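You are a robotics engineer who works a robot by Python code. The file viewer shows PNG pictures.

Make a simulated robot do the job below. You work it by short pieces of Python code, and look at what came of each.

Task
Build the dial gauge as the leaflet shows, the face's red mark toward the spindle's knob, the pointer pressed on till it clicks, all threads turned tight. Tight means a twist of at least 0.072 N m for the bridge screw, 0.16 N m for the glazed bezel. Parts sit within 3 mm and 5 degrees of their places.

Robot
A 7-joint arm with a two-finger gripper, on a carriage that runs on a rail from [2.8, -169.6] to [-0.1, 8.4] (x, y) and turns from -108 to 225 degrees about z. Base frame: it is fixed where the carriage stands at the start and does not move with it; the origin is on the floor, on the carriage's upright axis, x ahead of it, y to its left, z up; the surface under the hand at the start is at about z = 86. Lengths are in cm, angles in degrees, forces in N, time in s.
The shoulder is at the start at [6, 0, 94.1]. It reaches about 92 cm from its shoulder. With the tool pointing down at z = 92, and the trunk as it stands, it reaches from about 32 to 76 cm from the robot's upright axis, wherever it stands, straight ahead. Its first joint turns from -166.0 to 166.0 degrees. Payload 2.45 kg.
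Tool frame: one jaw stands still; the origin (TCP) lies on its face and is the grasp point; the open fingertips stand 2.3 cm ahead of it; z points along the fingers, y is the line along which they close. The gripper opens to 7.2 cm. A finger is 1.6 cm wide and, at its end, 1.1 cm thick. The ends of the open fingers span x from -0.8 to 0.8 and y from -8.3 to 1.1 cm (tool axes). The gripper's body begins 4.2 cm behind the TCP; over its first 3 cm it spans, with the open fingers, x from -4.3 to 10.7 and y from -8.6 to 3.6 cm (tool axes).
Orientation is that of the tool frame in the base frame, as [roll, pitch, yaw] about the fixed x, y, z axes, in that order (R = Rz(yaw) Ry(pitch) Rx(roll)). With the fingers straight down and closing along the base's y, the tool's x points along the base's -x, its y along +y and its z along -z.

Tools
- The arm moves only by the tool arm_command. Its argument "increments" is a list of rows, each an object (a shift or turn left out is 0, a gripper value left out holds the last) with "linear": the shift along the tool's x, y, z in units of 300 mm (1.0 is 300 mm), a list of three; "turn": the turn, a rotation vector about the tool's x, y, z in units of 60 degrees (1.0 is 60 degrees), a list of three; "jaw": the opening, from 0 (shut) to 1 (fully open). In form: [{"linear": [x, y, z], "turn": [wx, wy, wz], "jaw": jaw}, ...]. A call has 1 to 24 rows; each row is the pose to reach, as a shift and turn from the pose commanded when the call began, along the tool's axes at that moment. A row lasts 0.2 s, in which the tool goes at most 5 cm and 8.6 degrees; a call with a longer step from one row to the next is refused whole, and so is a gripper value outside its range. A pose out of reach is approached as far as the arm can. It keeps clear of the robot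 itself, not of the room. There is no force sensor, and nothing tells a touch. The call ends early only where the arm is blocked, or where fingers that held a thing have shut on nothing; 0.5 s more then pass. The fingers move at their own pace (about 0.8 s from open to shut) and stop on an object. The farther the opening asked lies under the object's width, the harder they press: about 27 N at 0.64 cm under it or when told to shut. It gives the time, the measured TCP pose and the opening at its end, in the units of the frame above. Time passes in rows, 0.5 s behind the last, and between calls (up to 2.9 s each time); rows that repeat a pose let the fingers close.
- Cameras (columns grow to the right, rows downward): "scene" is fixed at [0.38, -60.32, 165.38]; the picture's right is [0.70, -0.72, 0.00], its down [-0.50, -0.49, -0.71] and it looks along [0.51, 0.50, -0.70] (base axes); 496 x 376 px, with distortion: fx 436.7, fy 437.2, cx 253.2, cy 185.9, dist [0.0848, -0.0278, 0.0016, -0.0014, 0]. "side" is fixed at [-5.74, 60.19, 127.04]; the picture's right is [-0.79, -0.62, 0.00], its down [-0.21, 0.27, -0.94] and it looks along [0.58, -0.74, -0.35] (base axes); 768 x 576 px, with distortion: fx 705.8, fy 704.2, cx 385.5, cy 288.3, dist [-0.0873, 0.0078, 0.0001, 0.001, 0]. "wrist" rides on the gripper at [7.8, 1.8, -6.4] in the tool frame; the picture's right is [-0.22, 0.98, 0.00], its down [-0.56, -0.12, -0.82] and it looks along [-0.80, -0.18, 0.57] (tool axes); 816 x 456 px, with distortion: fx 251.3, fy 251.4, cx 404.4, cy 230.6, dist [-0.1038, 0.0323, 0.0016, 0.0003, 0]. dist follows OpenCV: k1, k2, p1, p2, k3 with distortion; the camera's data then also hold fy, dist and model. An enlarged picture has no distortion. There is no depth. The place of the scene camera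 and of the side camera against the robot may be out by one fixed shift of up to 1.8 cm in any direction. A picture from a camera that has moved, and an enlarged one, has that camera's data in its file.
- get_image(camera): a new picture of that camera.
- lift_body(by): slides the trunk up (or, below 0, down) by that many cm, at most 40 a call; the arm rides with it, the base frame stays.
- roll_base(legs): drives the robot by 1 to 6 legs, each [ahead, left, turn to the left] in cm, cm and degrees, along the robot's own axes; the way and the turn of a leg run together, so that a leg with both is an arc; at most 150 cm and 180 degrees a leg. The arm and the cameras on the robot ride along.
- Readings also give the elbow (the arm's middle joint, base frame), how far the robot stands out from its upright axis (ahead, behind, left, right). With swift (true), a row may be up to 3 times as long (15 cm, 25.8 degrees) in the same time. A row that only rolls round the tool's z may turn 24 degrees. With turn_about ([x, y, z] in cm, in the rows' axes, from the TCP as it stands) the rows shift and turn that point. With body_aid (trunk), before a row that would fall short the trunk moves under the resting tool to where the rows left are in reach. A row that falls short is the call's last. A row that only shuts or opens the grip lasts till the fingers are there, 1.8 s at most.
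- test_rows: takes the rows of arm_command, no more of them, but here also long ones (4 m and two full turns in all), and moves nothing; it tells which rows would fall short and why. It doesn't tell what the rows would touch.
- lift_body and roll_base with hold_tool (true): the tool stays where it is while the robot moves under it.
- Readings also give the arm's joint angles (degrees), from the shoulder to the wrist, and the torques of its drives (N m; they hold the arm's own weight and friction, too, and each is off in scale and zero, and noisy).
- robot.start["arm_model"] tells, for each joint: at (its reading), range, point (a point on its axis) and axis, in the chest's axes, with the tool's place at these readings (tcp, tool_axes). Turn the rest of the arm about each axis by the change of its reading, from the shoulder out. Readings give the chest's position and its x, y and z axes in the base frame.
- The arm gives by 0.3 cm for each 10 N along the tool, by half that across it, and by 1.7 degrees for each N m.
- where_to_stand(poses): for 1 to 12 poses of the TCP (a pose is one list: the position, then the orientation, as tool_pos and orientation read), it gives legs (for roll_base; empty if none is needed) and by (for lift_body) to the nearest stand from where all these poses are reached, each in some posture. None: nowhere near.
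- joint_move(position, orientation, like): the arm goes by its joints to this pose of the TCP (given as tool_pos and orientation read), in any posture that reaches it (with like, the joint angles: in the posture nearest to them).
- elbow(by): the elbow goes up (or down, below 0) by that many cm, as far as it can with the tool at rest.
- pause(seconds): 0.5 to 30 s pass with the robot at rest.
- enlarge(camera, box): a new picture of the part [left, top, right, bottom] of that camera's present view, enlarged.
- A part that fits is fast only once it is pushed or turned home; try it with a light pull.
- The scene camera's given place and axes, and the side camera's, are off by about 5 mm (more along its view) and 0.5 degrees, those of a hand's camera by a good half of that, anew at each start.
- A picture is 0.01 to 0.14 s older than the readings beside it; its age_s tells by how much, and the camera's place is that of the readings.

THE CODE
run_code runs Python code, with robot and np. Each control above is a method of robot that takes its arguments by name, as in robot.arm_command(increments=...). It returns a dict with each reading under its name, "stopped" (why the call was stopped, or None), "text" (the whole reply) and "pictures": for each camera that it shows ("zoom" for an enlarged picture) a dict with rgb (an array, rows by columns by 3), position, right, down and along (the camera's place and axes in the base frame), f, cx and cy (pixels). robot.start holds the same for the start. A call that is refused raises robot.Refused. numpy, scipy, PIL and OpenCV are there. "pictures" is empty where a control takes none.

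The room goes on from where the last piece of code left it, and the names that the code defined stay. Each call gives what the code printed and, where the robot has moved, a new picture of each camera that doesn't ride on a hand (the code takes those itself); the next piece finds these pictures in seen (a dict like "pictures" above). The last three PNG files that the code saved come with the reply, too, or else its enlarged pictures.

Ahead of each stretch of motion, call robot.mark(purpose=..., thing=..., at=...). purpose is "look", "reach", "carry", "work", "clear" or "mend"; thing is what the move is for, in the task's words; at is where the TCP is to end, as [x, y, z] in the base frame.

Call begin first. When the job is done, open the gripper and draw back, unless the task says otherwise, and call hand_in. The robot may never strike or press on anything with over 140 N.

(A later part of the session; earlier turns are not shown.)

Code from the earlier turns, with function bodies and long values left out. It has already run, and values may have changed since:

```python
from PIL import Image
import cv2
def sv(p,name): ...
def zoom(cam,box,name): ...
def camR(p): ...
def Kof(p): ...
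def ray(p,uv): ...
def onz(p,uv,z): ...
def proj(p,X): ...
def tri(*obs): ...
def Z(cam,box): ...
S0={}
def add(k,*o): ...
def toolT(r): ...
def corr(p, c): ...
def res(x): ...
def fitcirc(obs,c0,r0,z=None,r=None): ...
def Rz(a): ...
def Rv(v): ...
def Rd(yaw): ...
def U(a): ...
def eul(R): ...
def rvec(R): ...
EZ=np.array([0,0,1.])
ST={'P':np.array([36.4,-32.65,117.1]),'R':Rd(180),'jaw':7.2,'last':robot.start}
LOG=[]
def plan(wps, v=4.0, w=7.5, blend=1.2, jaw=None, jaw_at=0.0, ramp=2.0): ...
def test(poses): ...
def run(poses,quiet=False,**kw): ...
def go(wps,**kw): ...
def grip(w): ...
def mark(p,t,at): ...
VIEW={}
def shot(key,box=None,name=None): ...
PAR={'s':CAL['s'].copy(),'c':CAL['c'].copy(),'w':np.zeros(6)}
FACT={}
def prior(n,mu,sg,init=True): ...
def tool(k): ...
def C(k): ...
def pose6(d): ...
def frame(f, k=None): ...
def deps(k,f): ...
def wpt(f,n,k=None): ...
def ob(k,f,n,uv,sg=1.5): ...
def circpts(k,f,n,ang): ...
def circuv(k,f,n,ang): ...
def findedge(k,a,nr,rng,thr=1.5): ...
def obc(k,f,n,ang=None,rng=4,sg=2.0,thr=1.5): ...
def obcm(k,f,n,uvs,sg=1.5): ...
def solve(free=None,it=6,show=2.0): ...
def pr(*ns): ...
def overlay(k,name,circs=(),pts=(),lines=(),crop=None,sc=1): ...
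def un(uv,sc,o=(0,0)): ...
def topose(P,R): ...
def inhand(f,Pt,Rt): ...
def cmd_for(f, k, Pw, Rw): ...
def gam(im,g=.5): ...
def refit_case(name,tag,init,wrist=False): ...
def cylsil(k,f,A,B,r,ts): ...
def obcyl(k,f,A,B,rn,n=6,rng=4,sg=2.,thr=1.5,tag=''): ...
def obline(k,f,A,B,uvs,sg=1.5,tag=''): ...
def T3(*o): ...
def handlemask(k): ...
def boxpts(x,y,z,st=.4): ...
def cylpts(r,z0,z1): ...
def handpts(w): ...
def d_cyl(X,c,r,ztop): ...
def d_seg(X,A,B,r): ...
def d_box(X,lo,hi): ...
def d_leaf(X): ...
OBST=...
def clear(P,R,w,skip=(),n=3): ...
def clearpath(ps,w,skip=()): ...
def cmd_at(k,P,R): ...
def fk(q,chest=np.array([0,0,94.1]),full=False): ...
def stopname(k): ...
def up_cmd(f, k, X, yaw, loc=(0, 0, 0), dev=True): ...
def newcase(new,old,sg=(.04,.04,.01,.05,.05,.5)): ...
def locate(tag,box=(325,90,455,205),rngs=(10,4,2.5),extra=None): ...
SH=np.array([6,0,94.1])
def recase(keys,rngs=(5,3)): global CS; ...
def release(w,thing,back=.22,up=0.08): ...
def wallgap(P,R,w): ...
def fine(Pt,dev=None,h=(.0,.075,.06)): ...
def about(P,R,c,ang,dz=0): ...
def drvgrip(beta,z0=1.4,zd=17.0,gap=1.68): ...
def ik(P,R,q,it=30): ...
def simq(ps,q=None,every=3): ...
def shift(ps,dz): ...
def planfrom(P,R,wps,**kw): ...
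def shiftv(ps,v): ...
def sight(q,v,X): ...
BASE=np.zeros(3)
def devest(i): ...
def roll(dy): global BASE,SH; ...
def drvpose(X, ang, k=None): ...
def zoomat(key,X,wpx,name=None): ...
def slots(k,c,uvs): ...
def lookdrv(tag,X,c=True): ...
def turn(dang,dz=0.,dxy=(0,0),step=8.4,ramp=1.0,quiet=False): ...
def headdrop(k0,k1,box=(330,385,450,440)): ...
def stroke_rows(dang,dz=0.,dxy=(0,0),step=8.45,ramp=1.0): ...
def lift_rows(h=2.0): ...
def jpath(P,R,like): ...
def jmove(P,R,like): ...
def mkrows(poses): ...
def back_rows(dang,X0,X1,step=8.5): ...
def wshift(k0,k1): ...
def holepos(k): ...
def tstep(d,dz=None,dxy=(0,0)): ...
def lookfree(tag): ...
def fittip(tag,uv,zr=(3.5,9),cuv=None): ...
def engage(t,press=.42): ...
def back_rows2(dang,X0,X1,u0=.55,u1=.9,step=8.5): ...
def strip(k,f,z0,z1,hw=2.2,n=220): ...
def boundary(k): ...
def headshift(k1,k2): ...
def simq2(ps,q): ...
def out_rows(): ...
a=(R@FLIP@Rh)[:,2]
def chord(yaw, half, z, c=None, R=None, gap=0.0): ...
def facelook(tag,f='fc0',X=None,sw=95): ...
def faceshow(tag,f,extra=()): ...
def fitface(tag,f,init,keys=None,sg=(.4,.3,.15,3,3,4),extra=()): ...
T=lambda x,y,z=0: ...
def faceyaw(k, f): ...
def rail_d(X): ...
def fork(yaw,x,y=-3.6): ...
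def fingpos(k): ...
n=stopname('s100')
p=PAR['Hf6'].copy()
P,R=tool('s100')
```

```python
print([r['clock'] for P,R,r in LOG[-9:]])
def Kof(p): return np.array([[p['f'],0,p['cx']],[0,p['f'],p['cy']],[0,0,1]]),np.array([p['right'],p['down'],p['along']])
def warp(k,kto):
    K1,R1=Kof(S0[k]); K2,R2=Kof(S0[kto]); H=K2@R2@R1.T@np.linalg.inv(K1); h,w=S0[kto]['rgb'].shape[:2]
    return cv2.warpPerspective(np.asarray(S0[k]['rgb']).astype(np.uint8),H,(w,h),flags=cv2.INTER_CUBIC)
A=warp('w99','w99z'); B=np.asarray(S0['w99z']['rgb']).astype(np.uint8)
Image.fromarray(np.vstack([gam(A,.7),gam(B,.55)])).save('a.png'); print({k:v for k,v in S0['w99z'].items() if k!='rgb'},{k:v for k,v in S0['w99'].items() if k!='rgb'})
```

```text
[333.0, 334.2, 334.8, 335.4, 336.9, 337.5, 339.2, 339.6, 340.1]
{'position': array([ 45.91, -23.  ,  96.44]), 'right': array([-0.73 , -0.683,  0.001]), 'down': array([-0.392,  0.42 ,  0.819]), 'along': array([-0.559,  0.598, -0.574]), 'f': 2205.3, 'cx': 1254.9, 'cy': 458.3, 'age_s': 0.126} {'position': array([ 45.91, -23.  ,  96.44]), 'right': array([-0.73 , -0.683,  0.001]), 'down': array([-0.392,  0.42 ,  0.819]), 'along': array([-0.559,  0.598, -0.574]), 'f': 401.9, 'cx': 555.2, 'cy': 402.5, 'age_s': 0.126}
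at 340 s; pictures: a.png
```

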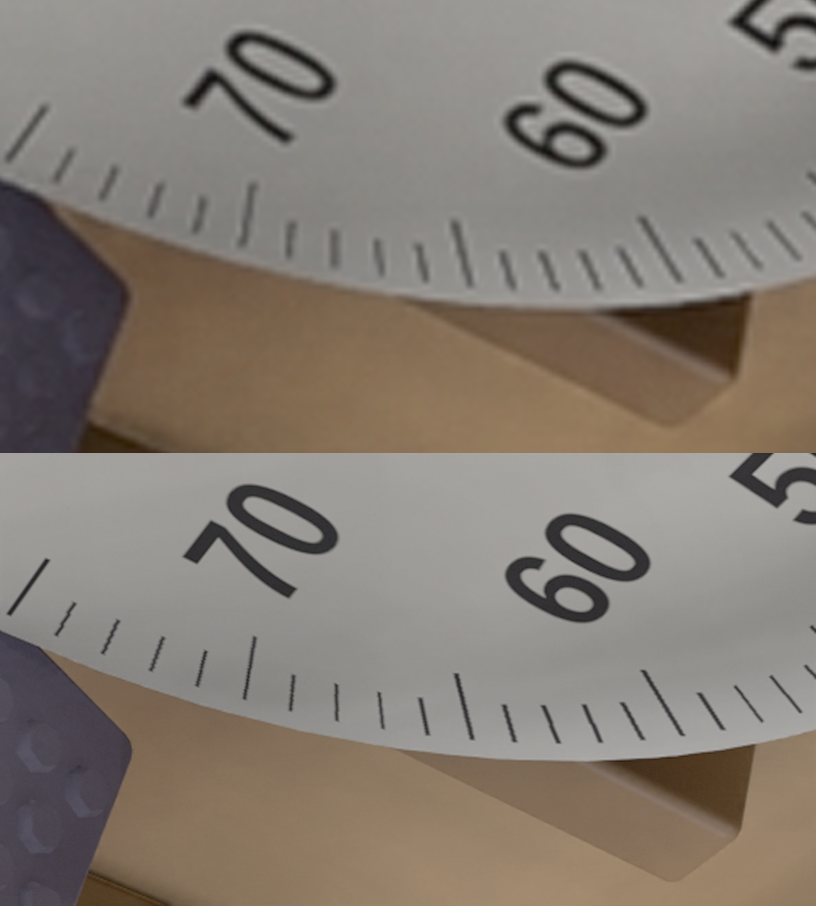

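```python
print({k:S0[k].get('age_s') for k in('s94','c94','w94','s97','c97','w97','s99','c99','w99','w99z','s100','c100','w100')})
prior('tmpf',topose(*frame('Hf6','s99')),[.3,.3,.005,.05,.05,.1]); PAR['tmpf'][2]=87.93
for k in('c98','c99','s98','s99','c100','s100'):
    for key in list(FACT):
        if len(key)>2 and key[2]=='tmpf': FACT.pop(key)
    p=topose(*frame({'98':'Hf5','99':'Hf6','100':'Hf7'}[k[1:]],k)); p[2]=87.93; p[3:5]=0; prior('tmpf',p,[.3,.3,.005,.05,.05,.1]); PAR['tmpf']=p.copy()
    for rng in(6,4,3): obc(k,'tmpf','frim',np.arange(3,360,6.),rng=rng); solve(['tmpf'])
    print(k,PAR['tmpf'][:2])
for P,R,r in LOG[-8:]: print(r['clock'],r['gripper_width'],r['text'].splitlines()[-1][:80])
```

```text
{'s94': 0.126, 'c94': 0.12, 'w94': 0.121, 's97': 0.139, 'c97': 0.133, 'w97': 0.133, 's99': 0.132, 'c99': 0.126, 'w99': 0.126, 'w99z': 0.126, 's100': 0.128, 'c100': 0.122, 'w100': 0.122}
c98 [ 44.627 -15.766]
c99 [ 44.702 -15.948]
s98 [ 44.676 -15.725]
s99 [ 44.727 -15.877]
c100 [ 44.874 -16.37 ]
s100 [ 44.94  -16.328]
334.2 7.2 chest axes: [[1.0, -0.0017, 0.0], [0.0017, 1.0, 0.0], [0.0, 0.0, 1.0]]
334.8 6.78 chest axes: [[1.0, -0.0017, 0.0], [0.0017, 1.0, 0.0], [0.0, 0.0, 1.0]]
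335.4 6.47 chest axes: [[1.0, -0.0017, 0.0], [0.0017, 1.0, 0.0], [0.0, 0.0, 1.0]]
336.9 7.19 chest axes: [[1.0, -0.0017, 0.0], [0.0017, 1.0, 0.0], [0.0, 0.0, 1.0]]
337.5 6.89 chest axes: [[1.0, -0.0017, 0.0], [0.0017, 1.0, 0.0], [0.0, 0.0, 1.0]]
339.2 7.21 chest axes: [[1.0, -0.0017, 0.0], [0.0017, 1.0, 0.0], [0.0, 0.0, 1.0]]
339.6 6.85 chest axes: [[1.0, -0.0017, 0.0], [0.0017, 1.0, 0.0], [0.0, 0.0, 1.0]]
340.1 6.58 stopped in row 1: the held thing left the tool; the commanded pose is now the me
at 340 s; pictures: none, as the robot has not moved
```

```python
ims=[]
for k,w in(('w91',4.31),('w90',3.27),('w89',3.27)):
    pts=[('T',(.8,-w-.1,2.3)),('T',(.8,-w-1.15,2.3)),('T',(.8,-w-1.15,0))]
    ims.append(gam(overlay(k,None,pts=pts,crop=(240,270,380,400),sc=3.2),.55))
Image.fromarray(np.hstack(ims)).save('a.png')
```

```text
at 340 s; pictures: a.png
```

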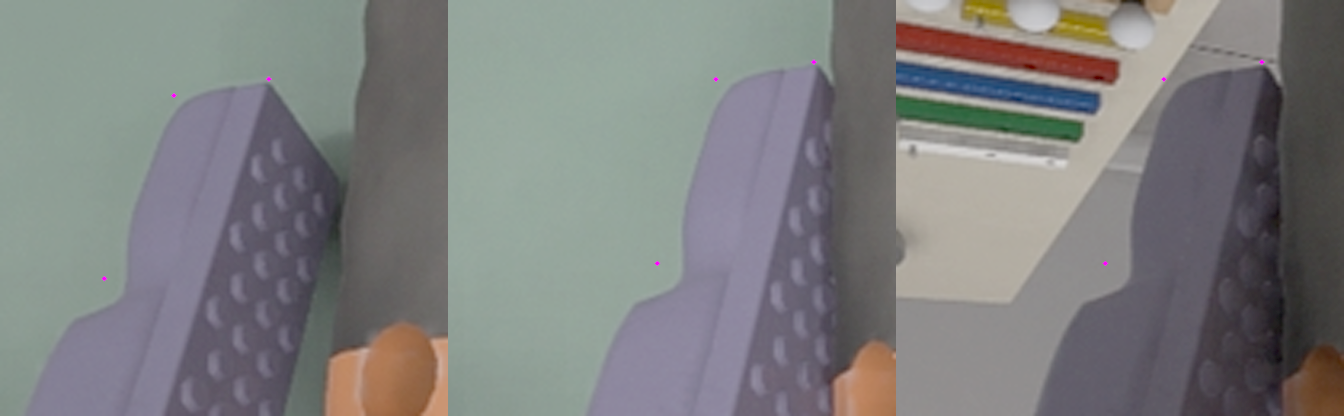

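```python
a=T3(('s92',un((691,628),1.5)),('c91f',un((133,441),2))); print('r1 top +y',a)
a=T3(('s92',un((690,699),1.5)),('c91f',un((136,488),2))); print('r1 bot +y',a)
a=T3(('s92',un((726,680),1.5)),('c91f',un((177,519),2))); print('r1 bot -y',a)
a=T3(('s92',un((912,573),1.5)),('c91f',un((369,689),2))); print('r2 bot +y',a)
a=T3(('s92',un((946,556),1.5)),('c91f',un((412,722),2))); print('r2 bot -y',a)
a=T3(('s92',un((949,487),1.5)),('c91f',un((412,678),2))); print('r2 top -y',a)
print(onz(C('s100z'),(219,233),87.78),onz(C('s100'),un((315,513),1.5),87.78))
for z in(86.7,86.8,86.9): print(z,onz(C('s100z'),(219,326),z),onz(C('s100'),[un((315,567),1.5),un((656,680),1.5),un((830,577),1.5),un((857,565),1.5)],z))
print(onz(C('s100'),[un((0,558),1.5),un((535,300),1.5)],86.9))
print(PAR['trayc'],PAR['trayd'])
shot('s100a',None,'a.png'); sv(S0['w_face'],'b.png'); sv(S0['w_bez'],'c.png')
```

```text
Traceback (most recent call last):
  File "code165", line 1, in <module>
    a=T3(('s92',un((691,628),1.5)),('c91f',un((133,441),2))); print('r1 top +y',a)
  File "code24", line 19, in T3
    def T3(*o): return tri(*[(C(k),uv) for k,uv in o])
                       ~~~^^^^^^^^^^^^^^^^^^^^^^^^^^^^
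  File "code7", line 32, in tri
    o,v=ray(p,uv);M=np.eye(3)-np.outer(v,v);A+=M;b+=M@o;rs.append((o,M))
        ~~~^^^^^^
  File "code7", line 12, in ray
    n=cv2.undistortPointsIter(uv,Kof(p),d,None,None,(3,50,1e-9)).reshape(-1,2)
      ~~~~~~~~~~~~~~~~~~~~~~~^^^^^^^^^^^^^^^^^^^^^^^^^^^^^^^^^^^
cv2.error: OpenCV(4.12.0) :-1: error: (-5:Bad argument) in function 'undistortPointsIter'
> Overload resolution failed:
>  - cameraMatrix is not a numerical tuple
>  - Expected Ptr<cv::UMat> for argument 'cameraMatrix'
at 340 s; pictures: none, as the robot has not moved
```

```python
import linecache
src=[l for l in linecache.getlines('code7') if l.startswith('def Kof')]; print(src); 
i=[j for j,l in enumerate(linecache.getlines('code7')) if l.startswith('def Kof')][0]; L=linecache.getlines('code7'); j=i+1
while L[j].startswith(' '): j+=1
exec(''.join(L[i:j])); print(Kof(S0['s92']))
for nm,s,c in[('r1 top +y',(691,628),(133,441)),('r1 bot +y',(690,699),(136,488)),('r1 bot -y',(726,680),(177,519)),('r2 bot +y',(912,573),(369,689)),('r2 bot -y',(946,556),(412,722)),('r2 top -y',(949,487),(412,678))]:
    print(nm,T3(('s92',un(s,1.5)),('c91f',un(c,2))))
print(onz(C('s100z'),(219,233),87.78),onz(C('s100'),un((315,513),1.5),87.78))
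for z in(86.7,86.8,86.9): print(z,onz(C('s100z'),(219,326),z),onz(C('s100'),[un((315,567),1.5),un((656,680),1.5),un((830,577),1.5),un((857,565),1.5)],z))
print(onz(C('s100'),[un((0,558),1.5),un((535,300),1.5)],86.9))
print(PAR['trayc'],PAR['trayd'])
sv(S0['w_face'],'b.png'); sv(S0['w_bez'],'c.png')
```

```text
["def Kof(p): return np.array([[p['f'],0,p['cx']],[0,p.get('fy',p['f']),p['cy']],[0,0,1.]])\n"]
[[5673.4    0.   -13.1]
 [   0.  5673.4  -44.1]
 [   0.     0.     1. ]]
r1 top +y (array([ 40.542, -11.967,  87.69 ]), array([0.015, 0.015]))
r1 bot +y (array([ 40.525, -11.989,  86.819]), array([0.006, 0.006]))
r1 bot -y (array([ 40.544, -12.712,  86.788]), array([0.013, 0.013]))
r2 bot +y (array([ 40.398, -16.346,  86.809]), array([0., 0.]))
r2 bot -y (array([ 40.416, -17.074,  86.77 ]), array([0.02, 0.02]))
r2 top -y (array([ 40.429, -17.083,  87.629]), array([0.033, 0.033]))
[ 46.457 -12.101  87.78 ] [ 46.452 -12.105  87.78 ]
86.7 [ 46.669 -12.404  86.7  ] [[ 46.755 -12.533  86.7  ]
 [ 40.725 -12.315  86.7  ]
 [ 40.66  -16.752  86.7  ]
 [ 40.575 -17.348  86.7  ]]
86.8 [ 46.538 -12.224  86.8  ] [[ 46.623 -12.352  86.8  ]
 [ 40.609 -12.135  86.8  ]
 [ 40.544 -16.561  86.8  ]
 [ 40.46  -17.156  86.8  ]]
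86.9 [ 46.407 -12.043  86.9  ] [[ 46.492 -12.171  86.9  ]
 [ 40.493 -11.954  86.9  ]
 [ 40.429 -16.369  86.9  ]
 [ 40.344 -16.963  86.9  ]]
[[ 50.289  -9.666  86.9  ]
 [ 49.806 -22.611  86.9  ]]
[ 34.28  -33.262  86.748] [ 49.727 -33.727  86.698]
at 340 s; pictures: b.png, c.png
```

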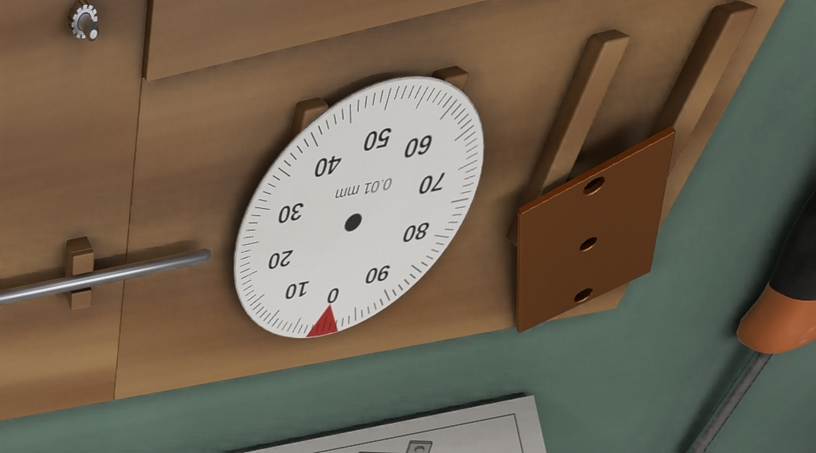

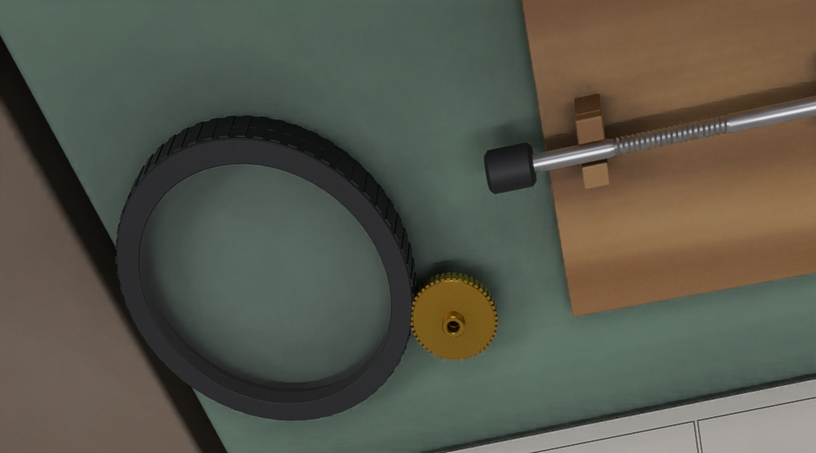

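```python
def Rside(az,th,roll_=0):
    # fingers point to azimuth az, th below level, the fixed jaw underneath
    z=U(az)*np.cos(np.radians(th))-EZ*np.sin(np.radians(th)); x=U(az-90); y=np.cross(z,x); return np.c_[x,y,z]@Rz(roll_)
def tipat(X,R,x=0): return np.array(X,float)-R@np.array([x,0,2.3]),R
B8=np.array([-.3,7.8,0]); q=np.array(ST['last']['joint angles']); P1=ST['P']+[-1,0,7]
for s in np.linspace(0,1,10): q=ik(P1-(BASE+(B8-BASE)*s),ST['R'],q)
print(np.round(q))
Pp,Rp=tipat([39.8,-15.55,88.9],Rside(-2,19)); print(Pp,Rp[:,1])
ps=planfrom(P1,ST['R'],[(Pp+EZ*3,Rp),(Pp,Rp)]); q=simq([(P-B8,R,None) for P,R,_ in ps],q,every=2); print(fk(q,full=True)[3][[3,5]]+B8)
Pq,Rq=tipat([43,-15.7,88.6],Rside(-9,17)); q=ik(Pq-B8,Rq,q); print(np.round(q))
Pr,Rr=tipat([43.5,23.4,93.2],Rside(-98,12))
ps=planfrom(Pq,Rq,[(Pq+EZ*8,Rq),(Pr+EZ*5,Rr),(Pr,Rr)]); Q=simq2([(P-B8,R,None) for P,R,_ in ps],q); print(np.round(Q[::2])); print(fk(Q[-1],full=True)[3][[3,5]]+B8,fk(Q[-1],full=True)[2][5])
shot('c100n',[0,0,210,170],'a.png')
```

```text
[  28.   15.  -10.  113.  -13.   61. -203.]
[ 37.627 -15.474  89.649] [-0.325  0.011 -0.946]
0 [ 39.7 -25.1  96.8] [  29.   15.  -10.  114.  -11.   60. -203.]
2 [ 39.4 -24.8  96.3] [  34.   14.   -8.  118.    4.   53. -206.]
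4 [ 39.1 -24.5  95.6] [  41.   12.   -6.  124.   25.   46. -216.]
6 [ 38.8 -24.2  94.8] [  48.   12.   -2.  130.   50.   44. -233.]
8 [ 38.5 -23.9  94.1] [  54.   14.    0.  137.   74.   48. -253.]
10 [ 38.2 -23.6  93.4] [  57.   17.    1.  144.   91.   60. -270.]
12 [ 38.  -23.3  91.8] [  59.   23.    3.  149.  100.   76. -286.]
14 [ 37.9 -23.3  89.6] [  60.   29.    4.  151.  102.   82. -294.]
[[ 17.278 -11.822 127.904]
 [ 20.466 -14.873  95.56 ]]
[  54.   31.    6.  150.  117.   85. -298.]
[[  54.   29.    6.  150.  117.   84. -296.]
 [  52.   19.    6.  151.  121.   75. -286.]
 [  39.   11.    9.  156.  151.   71. -289.]
 [  19.   11.   19.  157.  197.   78. -304.]
 [   2.   16.   26.  148.  229.   93. -318.]
 [ -10.   24.   27.  134.  245.  112. -329.]
 [ -21.   31.   22.  118.  251.  130. -341.]
 [ -31.   38.   14.  102.  252.  146. -352.]
 [ -32.   44.   14.   98.  254.  149. -350.]]
[[ 31.899  24.841 120.273]
 [ 46.289  43.218  97.452]] [-0.212 -0.286 -0.935]
at 340 s; pictures: a.png
```

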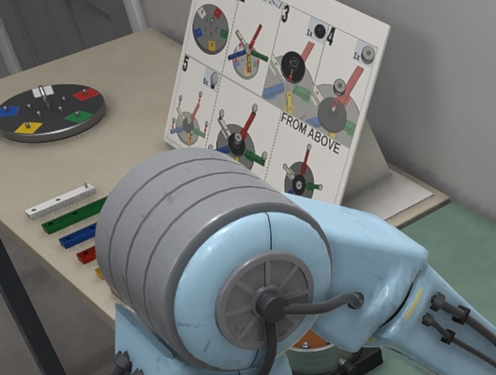

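```python
cf=corr(S0['c_full'],PAR['c'])
for nm,uv,z in[('rack end',(112,108),86),('rack end2',(105,103),87),('knob',(101,103),90),('nut',(117,122),86.5),('disc',(81,141),86.3),('rack l',(50,131),86.5),('leaf r',(150,111),86),('leaf base',(204,92),86),('tabl',(75,163),86)]: print(nm,onz(cf,uv,z))
print(T3(('w73',un((100,186),1.3)),('w89',(171,250))),T3(('w73',un((394,310),1.3)),('w89',(313,274))))
for by in(-40,-44):
    B=np.array([.6,by,0]); q=np.array(ST['last']['joint angles']); P1=ST['P']+[-1,0,7]
    for s in np.linspace(0,1,10): q=ik(P1-(BASE+(B-BASE)*s),ST['R'],q)
    ps=planfrom(P1,ST['R'],[(Pp+EZ*3,Rp),(Pp,Rp)]); q=simq([(P-B,R,None) for P,R,_ in ps],q,every=3); print(fk(q,full=True)[3][[3,5]]+B)
    q=ik(Pq-B,Rq,q); print(np.round(q)); q=ik(Pq+EZ*9-B,Rq,q); print(np.round(q))
    for b2 in(-4,4):
        B2=np.array([0,b2,0]); ps=planfrom(Pq+EZ*9-B+B2,Rq,[(Pr+EZ*4,Rr),(Pr,Rr)]); Q=simq2([(P-B2,R,None) for P,R,_ in ps],q); print(b2,np.round(Q[-1]),fk(Q[-1],full=True)[3][3]+B2)
```

```text
rack end [50.844 49.054 86.   ]
rack end2 [50.178 51.384 87.   ]
knob [47.461 47.875 90.   ]
nut [47.634 41.315 86.5  ]
disc [35.863 41.056 86.3  ]
rack l [32.057 50.845 86.5  ]
leaf r [58.053 39.68  86.   ]
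leaf base [76.497 35.927 86.   ]
tabl [30.116 34.334 86.   ]
(array([51.817, 50.198, 88.321]), array([0.137, 0.137])) (array([33.776, 50.034, 87.933]), array([0.17, 0.17]))
0 [38.8 22.7 96.8] [ -20.   12.   17.  118.  -20.   57. -120.]
3 [38.4 23.1 95.9] [-25.   8.  13. 128. -23.  33. -92.]
6 [37.9 23.6 94.8] [-49.   7.  -5. 139. -85.  19.  -6.]
9 [37.5 24.1 93.8] [ -54.   12.   -2.  146. -129.   47.   44.]
12 [37.1 24.5 91.8] [ -61.   24.   -1.  148. -137.   77.   59.]
14 [37.  24.5 89.6] [ -62.   29.   -1.  148. -139.   82.   64.]
[[ 17.571 -19.711 127.713]
 [ 20.466 -14.873  95.56 ]]
[ -60.   32.   -3.  141. -135.   82.   61.]
[ -61.   17.   -3.  139. -126.   76.   45.]
-4 [-64.  56. -26.  77. -86. 146. -11.] [ 23.187  27.153 113.998]
4 [-57.  48. -20.  92. -81. 131.   8.] [ 24.907  30.531 118.604]
0 [38.8 26.7 96.8] [ -24.   16.   18.  114.  -22.   59. -115.]
3 [38.4 27.1 95.9] [-31.  11.  13. 124. -27.  35. -85.]
6 [37.9 27.6 94.8] [-57.  10.  -9. 134. -78.  21. -10.]
9 [37.5 28.1 93.8] [ -65.   15.   -9.  140. -122.   45.   41.]
12 [37.1 28.5 91.8] [ -71.   26.   -9.  141. -130.   71.   58.]
14 [37.  28.5 89.6] [ -72.   31.   -9.  141. -132.   75.   63.]
[[ 14.654 -21.349 127.022]
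 [ 20.466 -14.873  95.56 ]]
[ -70.   34.  -10.  135. -127.   76.   60.]
[ -72.   21.  -12.  133. -119.   73.   43.]
-4 [-67.  58. -33.  77. -80. 142. -12.] [ 21.819  28.38  113.156]
4 [-62.  50. -28.  92. -75. 126.   6.] [ 23.221  32.33  117.821]
at 340 s; pictures: none, as the robot has not moved
```

```python
def rollhold(dy):
    global BASE,SH
    c0=np.array(ST['last']['chest position']); r=robot.roll_base(legs=[[-dy*0.0163,dy,0]],hold_tool=True); d=np.array(r['chest position'])-c0; d[2]=0
    BASE=BASE+d; SH=SH+d; ST['last']=r; LOG.append((ST['P'].copy(),ST['R'].copy(),{k:v for k,v in r.items() if k!='pictures'})); P,R=toolT(r)
    print('rolled',d,r['robot x, y, heading'],r['stopped'],r['clock'],'err',P-ST['P'],rvec(R@ST['R'].T),devest(len(LOG)-1),r['joint angles'])
R=ST['R']; P0=ST['P'].copy(); P1=P0+[-1,0,6]; mark('mend','face',P1)
ps=[(P0,R,7.2)]+plan([(P0-R[:,0]*.15+EZ*1,None,1.),(P1,None,3)]); ps[-2]=ps[-2][:2]+(1.4,)
run(ps); mark('reach','face',Pp); rollhold(-44-BASE[1])
zoomat('s101',[45,-16.3,88],120); zoomat('c101',[45,-16.3,88],75)
fitface_keys=['s101','c101']; S0['w101']=S0['w100']
fitface('101','fc2',np.array([44.92,-16.36,87.93,0,0,.3]),keys=fitface_keys,sg=(.3,.3,.02,.1,.1,3))
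overlay('s101','a.png',[('fc2','frim')],sc=1.5); overlay('c101','b.png',[('fc2','frim')],[('fc2','fred')],sc=2)
```

```text
cmd [ 39.388 -17.302  95.93 ] err [ 0.012  0.112 -0.04 ] [-0.083 -0.7   -0.144] w 1.38 q [4.5, 5.0, 3.3, 129.8, -14.1, 52.2, -160.9] tq [-1.06, -12.5, 1.69, -11.59, -0.07, -0.14, 0.34] n 6
rolled [  0.38 -27.68   0.  ] [0.64, -43.43, -0.4] None 348.0 err [-0.118  0.322 -0.09 ] [-0.111 -0.561 -0.344] [-0.346  0.265 -0.047 -0.145 -0.569 -0.221] [-24.5, 16.8, 18.4, 114.0, -22.8, 58.3, -114.8]
big ('pt', 'c101', 'fc2', 'o0') [-5.404  0.089]
big ('pt', 'c101', 'fc2', 'o0') [-6.466  0.116]
big ('pt', 'c101', 'fc2', 'o0') [-6.539  0.172]
big ('pt', 'c101', 'fc2', 'o0') [-6.638  0.137]
fc2 [ 44.925 -16.345  87.915  -0.063  -0.042  -1.245] +- [0.013 0.015 0.009 0.081 0.083 0.991]
at 348 s; pictures: scene, side, a.png, b.png
```

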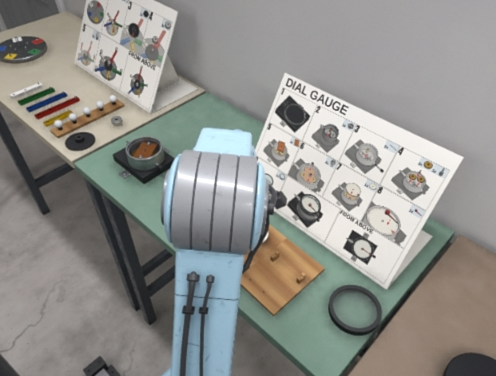

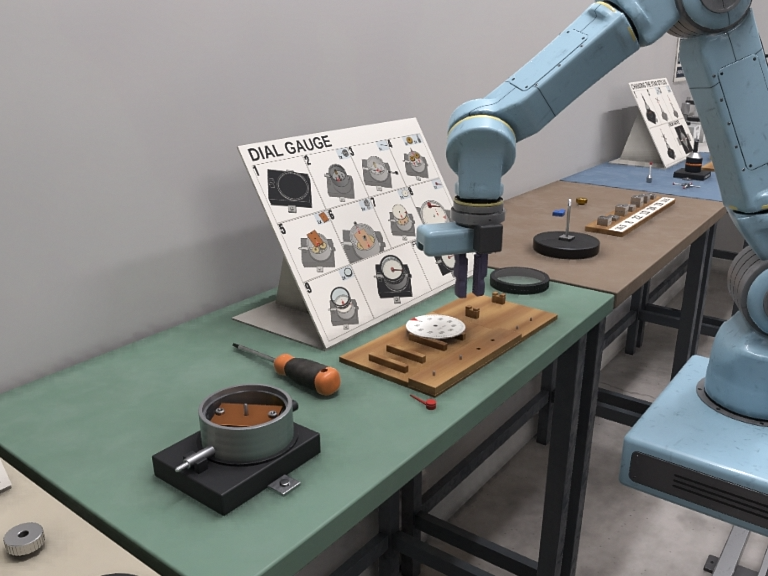

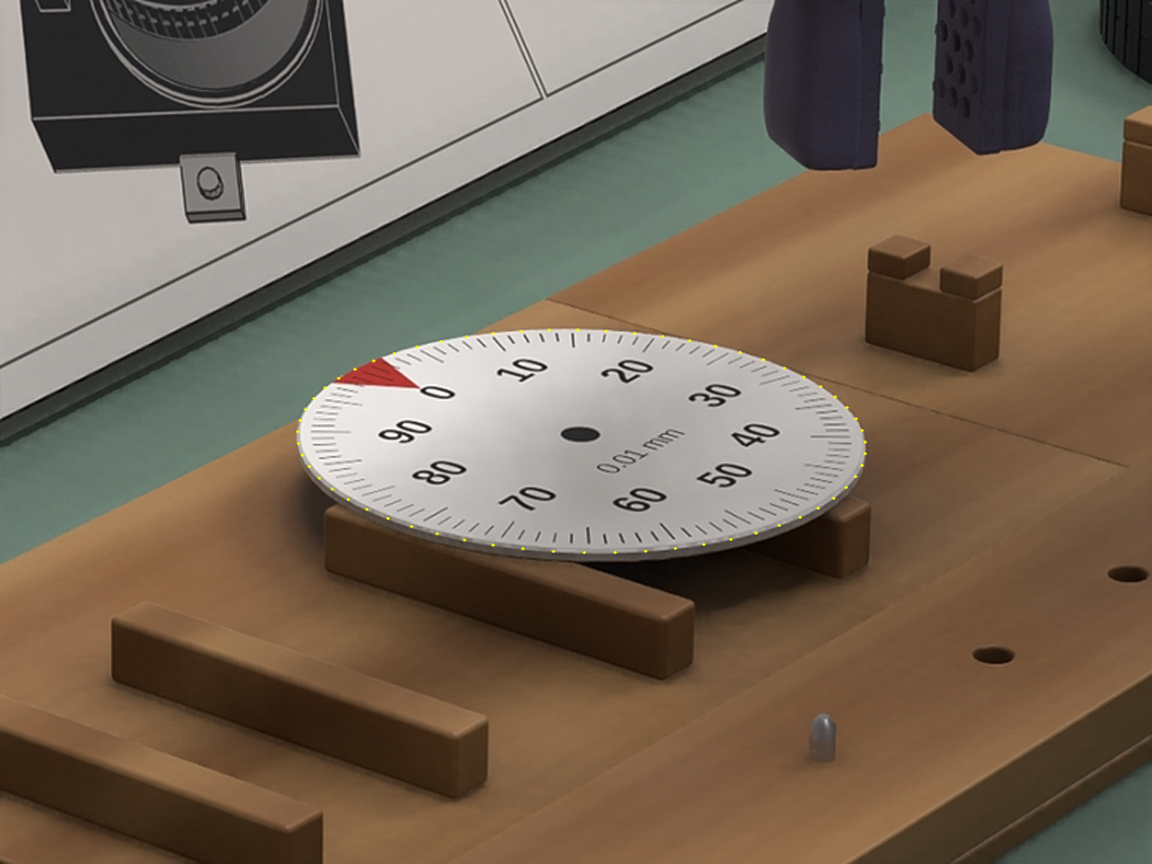

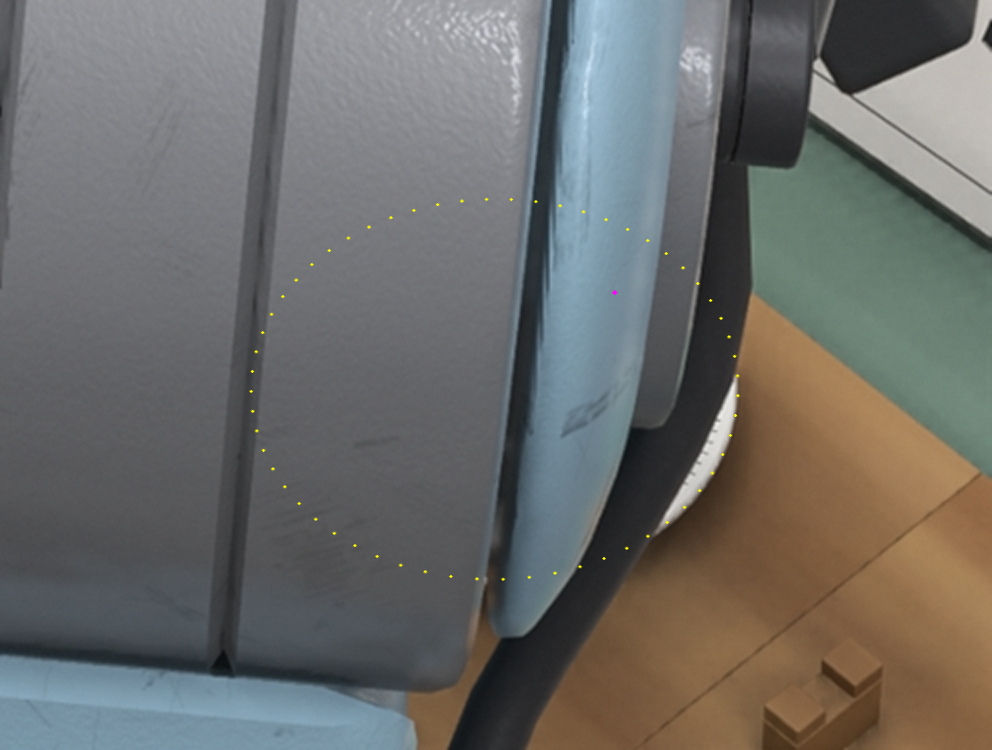

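```python
print(onz(C('s101'),[un(p,1.5) for p in[(1128,466),(530,864),(1152,675),(823,757)]],87.3)); print(T3(('s101',un((900,247),1.5)),('c101',un((852,665),2))),T3(('s101',un((971,268),1.5)),('c101',un((795,708),2))))
ST['P']=ST['P']+[-.23,.2,-.03]; ST['R']=Rv([-.05,-.4,0])@ST['R']
def bx(o,yaw,xr,yr,zr):
    Q=Rz(yaw); lo=np.array([xr[0],yr[0],zr[0]]); hi=np.array([xr[1],yr[1],zr[1]]); o=np.r_[o,0]
    def f(X):
        L=(X-o)@Q; d=np.maximum(lo-L,L-hi); return np.linalg.norm(np.maximum(d,0),axis=1)+np.minimum(d.max(1),0)
    return f
OBST['tray']=bx([34.3,-33.3],-2.1,(0,15.45),(0,31.2),(85,86.78)); OBST['strip']=bx([38.65,-22.1],-2.1,(-3.95,0),(0,20),(85,87.32))
OBST['pins']=bx([37.0,-11.1],-2.1,(-.25,.25),(-.25,3.8),(85,88.)); OBST['rail1']=bx([40.55,-12.9],-2.1,(0,6.02),(0,.8),(85,87.78)); OBST['rail2']=bx([40.4,-17.27],-2.1,(0,6.02),(0,.8),(85,87.78))
OBST['rest']=bx([43.7,-24.],-2.1,(-1.2,1.2),(-.5,.5),(85,88.5)); OBST['brails']=bx([40.7,-8.1],-2.1,(0,6.1),(0,4.4),(85,87.78))
OBST['drv']=bx([44.6,4.5],1.5,(0,21),(-1.8,1.8),(85,89.3))
for th in(19,22):
  for X in([39.3,-15.5,89.],[40.4,-15.5,88.3],[42.6,-15.58,88.3]):
    P,R=tipat(X,Rside(-2,th)); print(th,X,clear(P,R,1.4,(),5))
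Pp,Rp=tipat([39.4,-15.45,88.9],Rside(-2,20))
ps=plan([(Pp+EZ*3,Rp),(Pp,Rp,2)],w=4.6); print(len(ps),test(ps),clearpath(ps,1.4))
```

```text
[[ 38.708 -21.518  87.3  ]
 [ 38.33   -5.465  87.3  ]
 [ 34.823 -15.382  87.3  ]
 [ 37.022 -10.455  87.3  ]]
(array([ 44.659, -24.821,  88.29 ]), array([0.034, 0.034])) (array([ 43.359, -24.749,  88.29 ]), array([0.011, 0.011]))
19 [39.3, -15.5, 89.0] [(0.55, 'fix', 'strip'), (1.09, 'fix', 'tray'), (1.5, 'fix', 'rail2'), (1.94, 'fix', 'table'), (2.29, 'cam', 'table')]
19 [40.4, -15.5, 88.3] [(0.23, 'fix', 'strip'), (0.28, 'fix', 'rail2'), (0.39, 'fix', 'tray'), (1.24, 'fix', 'table'), (1.59, 'cam', 'table')]
19 [42.6, -15.58, 88.3] [(0.17, 'fix', 'rail2'), (0.39, 'fix', 'tray'), (0.83, 'body', 'strip'), (0.9, 'cam', 'tray'), (0.94, 'fix', 'strip')]
22 [39.3, -15.5, 89.0] [(0.57, 'fix', 'strip'), (1.11, 'fix', 'tray'), (1.54, 'fix', 'rail2'), (1.96, 'fix', 'table'), (2.4, 'fix', 'rail1')]
22 [40.4, -15.5, 88.3] [(0.27, 'fix', 'strip'), (0.31, 'fix', 'rail2'), (0.41, 'fix', 'tray'), (1.26, 'fix', 'table'), (1.82, 'fix', 'rail1')]
22 [42.6, -15.58, 88.3] [(0.17, 'fix', 'rail2'), (0.41, 'fix', 'tray'), (1.1, 'fix', 'strip'), (1.19, 'body', 'strip'), (1.26, 'fix', 'table')]
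23 every row is in reach ((0.46, 'fix', 'strip'), 22)
at 348 s; pictures: scene, side
```

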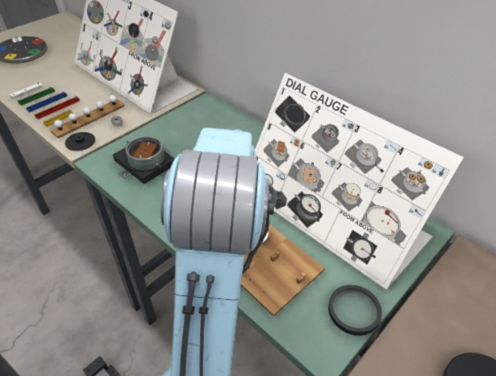

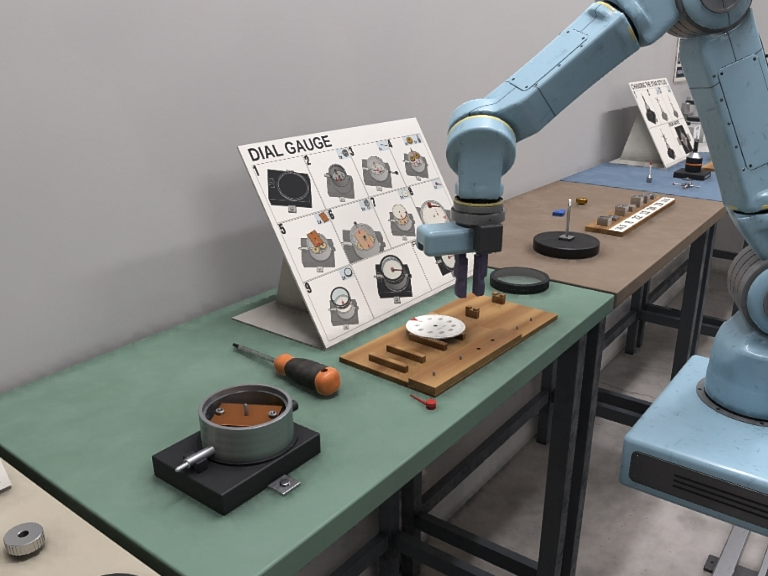

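```python
OBST['rest']=bx([44.,-24.8],-2.1,(-1.1,1.1),(-.5,.5),(85,88.35)); OBST['strip']=bx([38.7,-21.5],-2.1,(-4.1,0),(0,19.5),(85,87.32)); OBST['pins']=bx([37.0,-10.5],-2.1,(-.25,.25),(-.4,3.8),(85,88.))
Pp,Rp=tipat([39.8,-15.45,89.2],Rside(-2,20))
ps=plan([(Pp+EZ*3,Rp),(Pp,Rp,2)],w=4.6); mark('reach','face',Pp); run(ps)
FP2=[('T','fixA'),('T','fixB'),('T',(-.8,1.1,2.3)),('T',(.8,1.1,2.3))]
def look3(tag,X,sw=110,cw=75,wb=(280,0,520,270)):
    zoomat('s'+tag,X,sw); zoomat('c'+tag,X,cw); shot('w'+tag,list(wb))
def show3(tag,circs,pts=(),g=1):
    for k,nm,sc in(('s','a.png',1.5),('w','b.png',1.5),('c','c.png',2)):
        im=overlay(k+tag,None,circs,FP2+list(pts),sc=sc); Image.fromarray(gam(im,g) if g!=1 else im).save(nm)
look3('102',[43,-16,88.3]); print(PAR[stopname('s102')]); show3('102',[('fc2','frim'),('fc2','fhole')])
```

```text
cmd [ 37.64  -15.375  89.987] err [ 0.32  -0.035  0.043] [-0.4    0.015 -0.3  ] w 1.38 q [-73.4, 30.0, -10.8, 141.0, -130.4, 72.4, 62.1] tq [-0.67, -19.07, 0.67, -5.15, -0.25, 0.75, 0.29] n 23
[-0.051 -0.043 -0.022 -0.277 -0.007 -0.111]
at 353 s; pictures: scene, side, a.png, b.png, c.png
```

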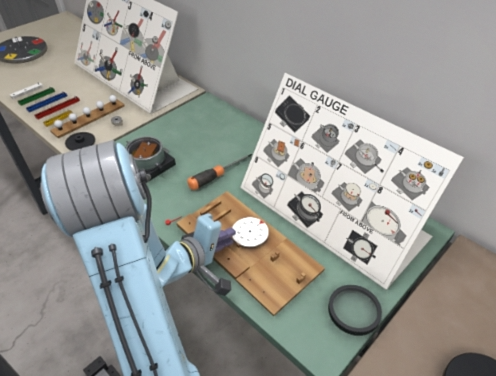

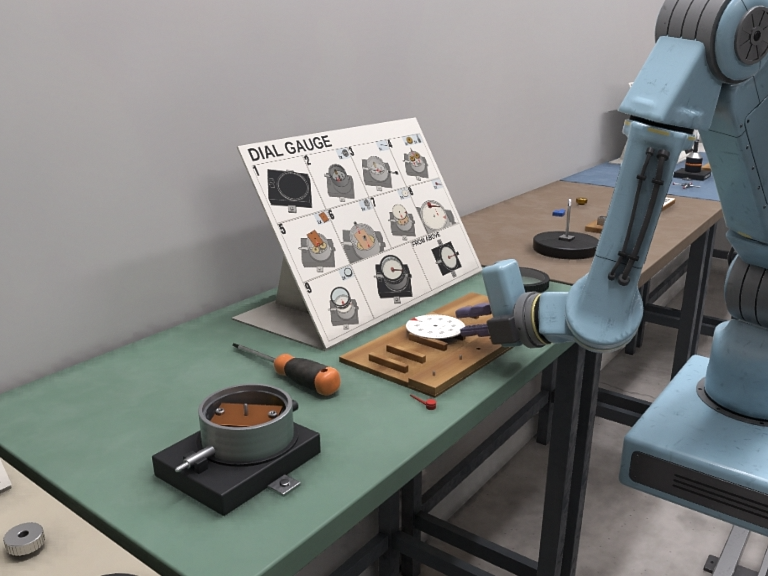

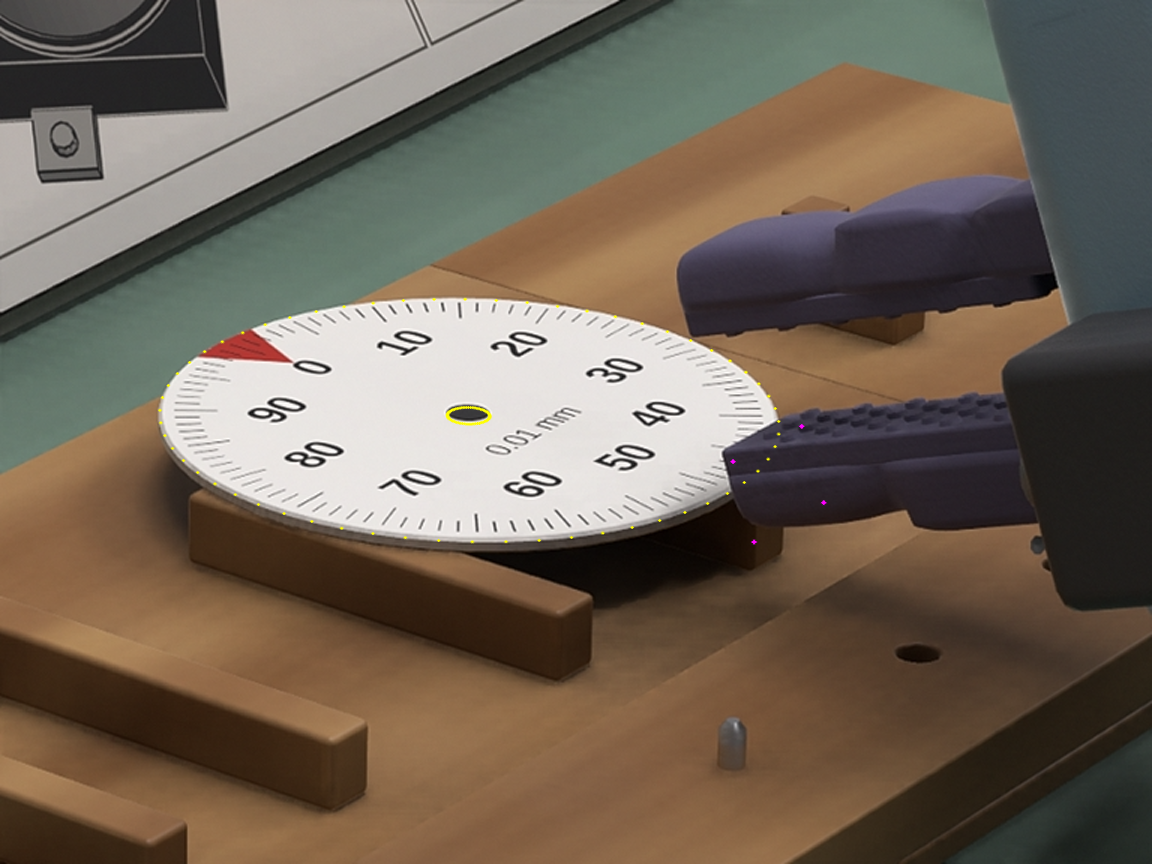

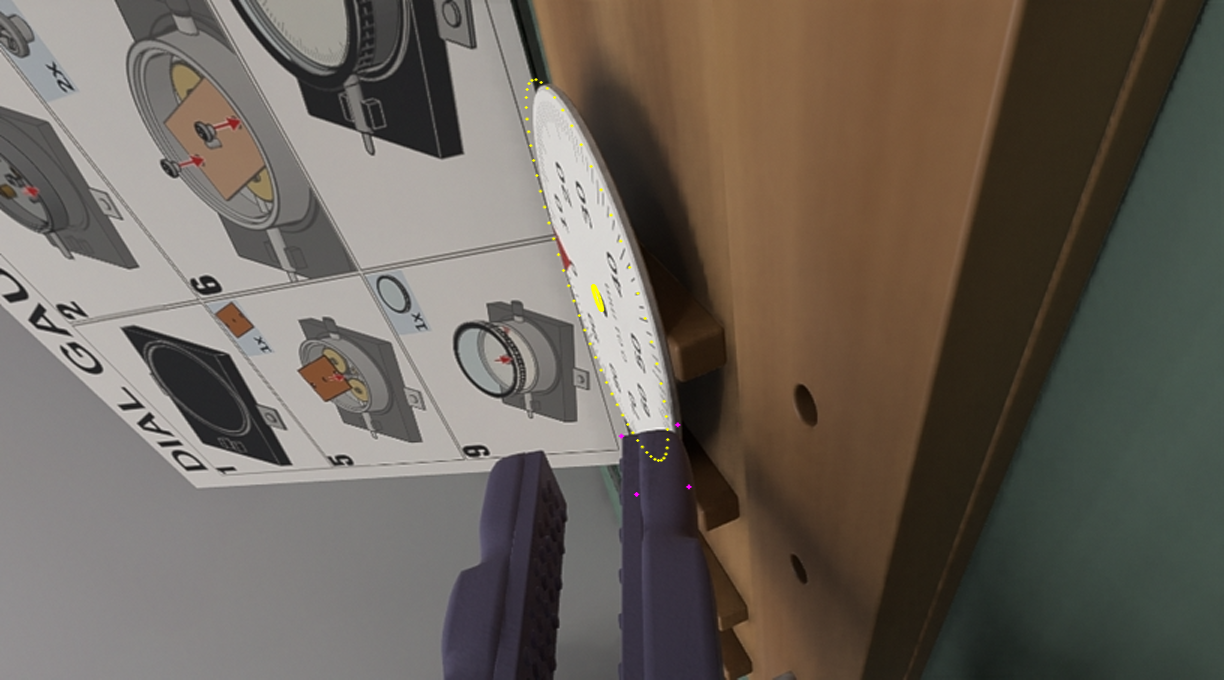

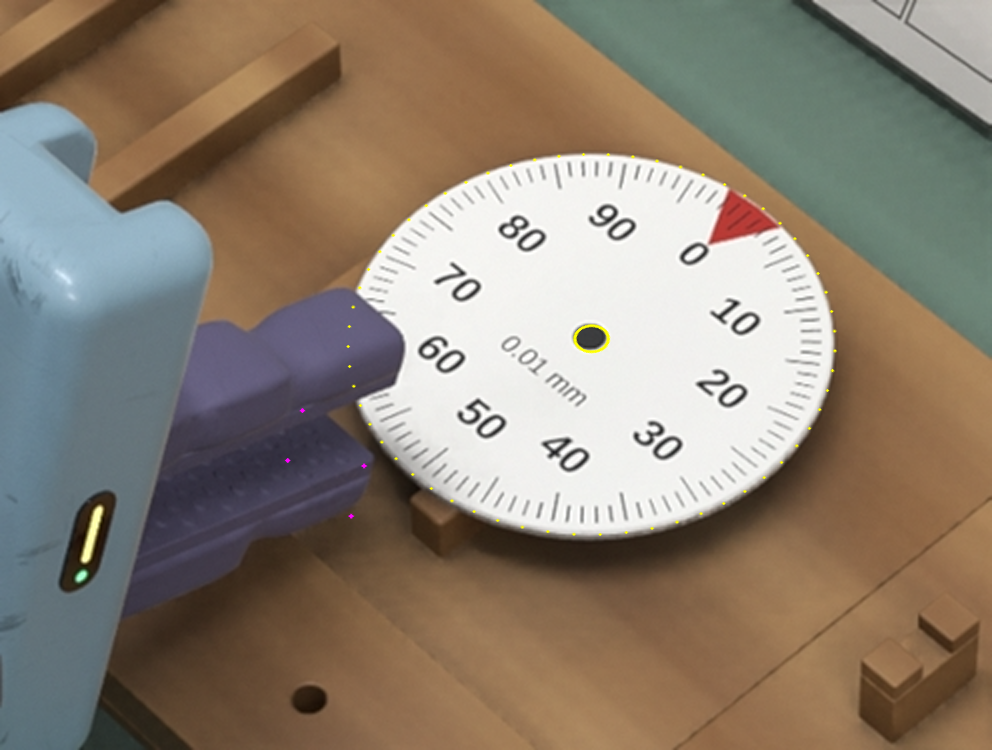

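```python
n=stopname('s102'); prior(n,PAR[n].copy(),[.2,.2,.2,.25,.25,.25])
fitface('102','fc2',PAR['fc2'].copy(),keys=['s102','c102'],sg=(.3,.3,.02,.1,.1,3))
for key in list(FACT):
    if len(key)>2 and key[1]=='c101': FACT.pop(key)
ob('s102','T','fixB',un((723,454),1.5),2.5); ob('c102','T','fixA',un((373,457),2),1.5); solve([n,'fc2'])
for rng in(4,3): obc('w102','fc2','frim',np.arange(-130,70,6.),rng=rng); solve([n,'fc2'])
pr(n); pr('fc2'); print(faceyaw('c102','fc2'))
Rw=Rside(-2,20); dv=PAR[n].copy()
def cmdtip(X,Rw,dv,x=0):
    P,R=tipat(X,Rw,x); return P-dv[:3],Rv(dv[3:]).T@R
ps=plan([cmdtip([40.6,-15.52,88.32],Rw,dv)+(.6,),cmdtip([42.75,-15.6,88.32],Rw,dv)+(.35,)],ramp=1.5); print(len(ps))
mark('work','face',ps[-1][0]); run(ps)
look3('103',[45,-16.3,88.3]); print(PAR[stopname('s103')]); show3('103',[('fc2','fhole')])
```

```text
big ('pt', 'c101', 'fc2', 'o0') [-6.591  0.144]
big ('pt', 'c101', 'fc2', 'o0') [-6.749  0.118]
big ('pt', 'c101', 'fc2', 'o0') [-6.762  0.122]
big ('pt', 'c101', 'fc2', 'o0') [-6.761  0.126]
fc2 [ 44.919 -16.339  87.916  -0.117  -0.076  -1.169] +- [0.008 0.009 0.006 0.067 0.071 0.649]
T135 [ 0.131 -0.098  0.063 -0.515  0.08  -0.179] +- [0.039 0.033 0.034 0.199 0.189 0.23 ]
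fc2 [ 44.914 -16.331  87.919  -0.109  -0.081  -1.193] +- [0.009 0.011 0.006 0.067 0.07  0.643]
1.0
10
cmd [ 40.46  -15.427  89.044] err [0.37  0.007 0.226] [-0.122 -0.133 -0.481] w 1.38 q [-69.7, 32.3, -11.7, 138.8, -134.7, 71.0, 64.5] tq [-0.03, -18.01, -0.05, -5.43, -0.16, 0.33, 0.27] n 10
[-0.021 -0.003  0.075 -0.115 -0.076 -0.277]
at 355 s; pictures: scene, side, a.png, b.png, c.png
```

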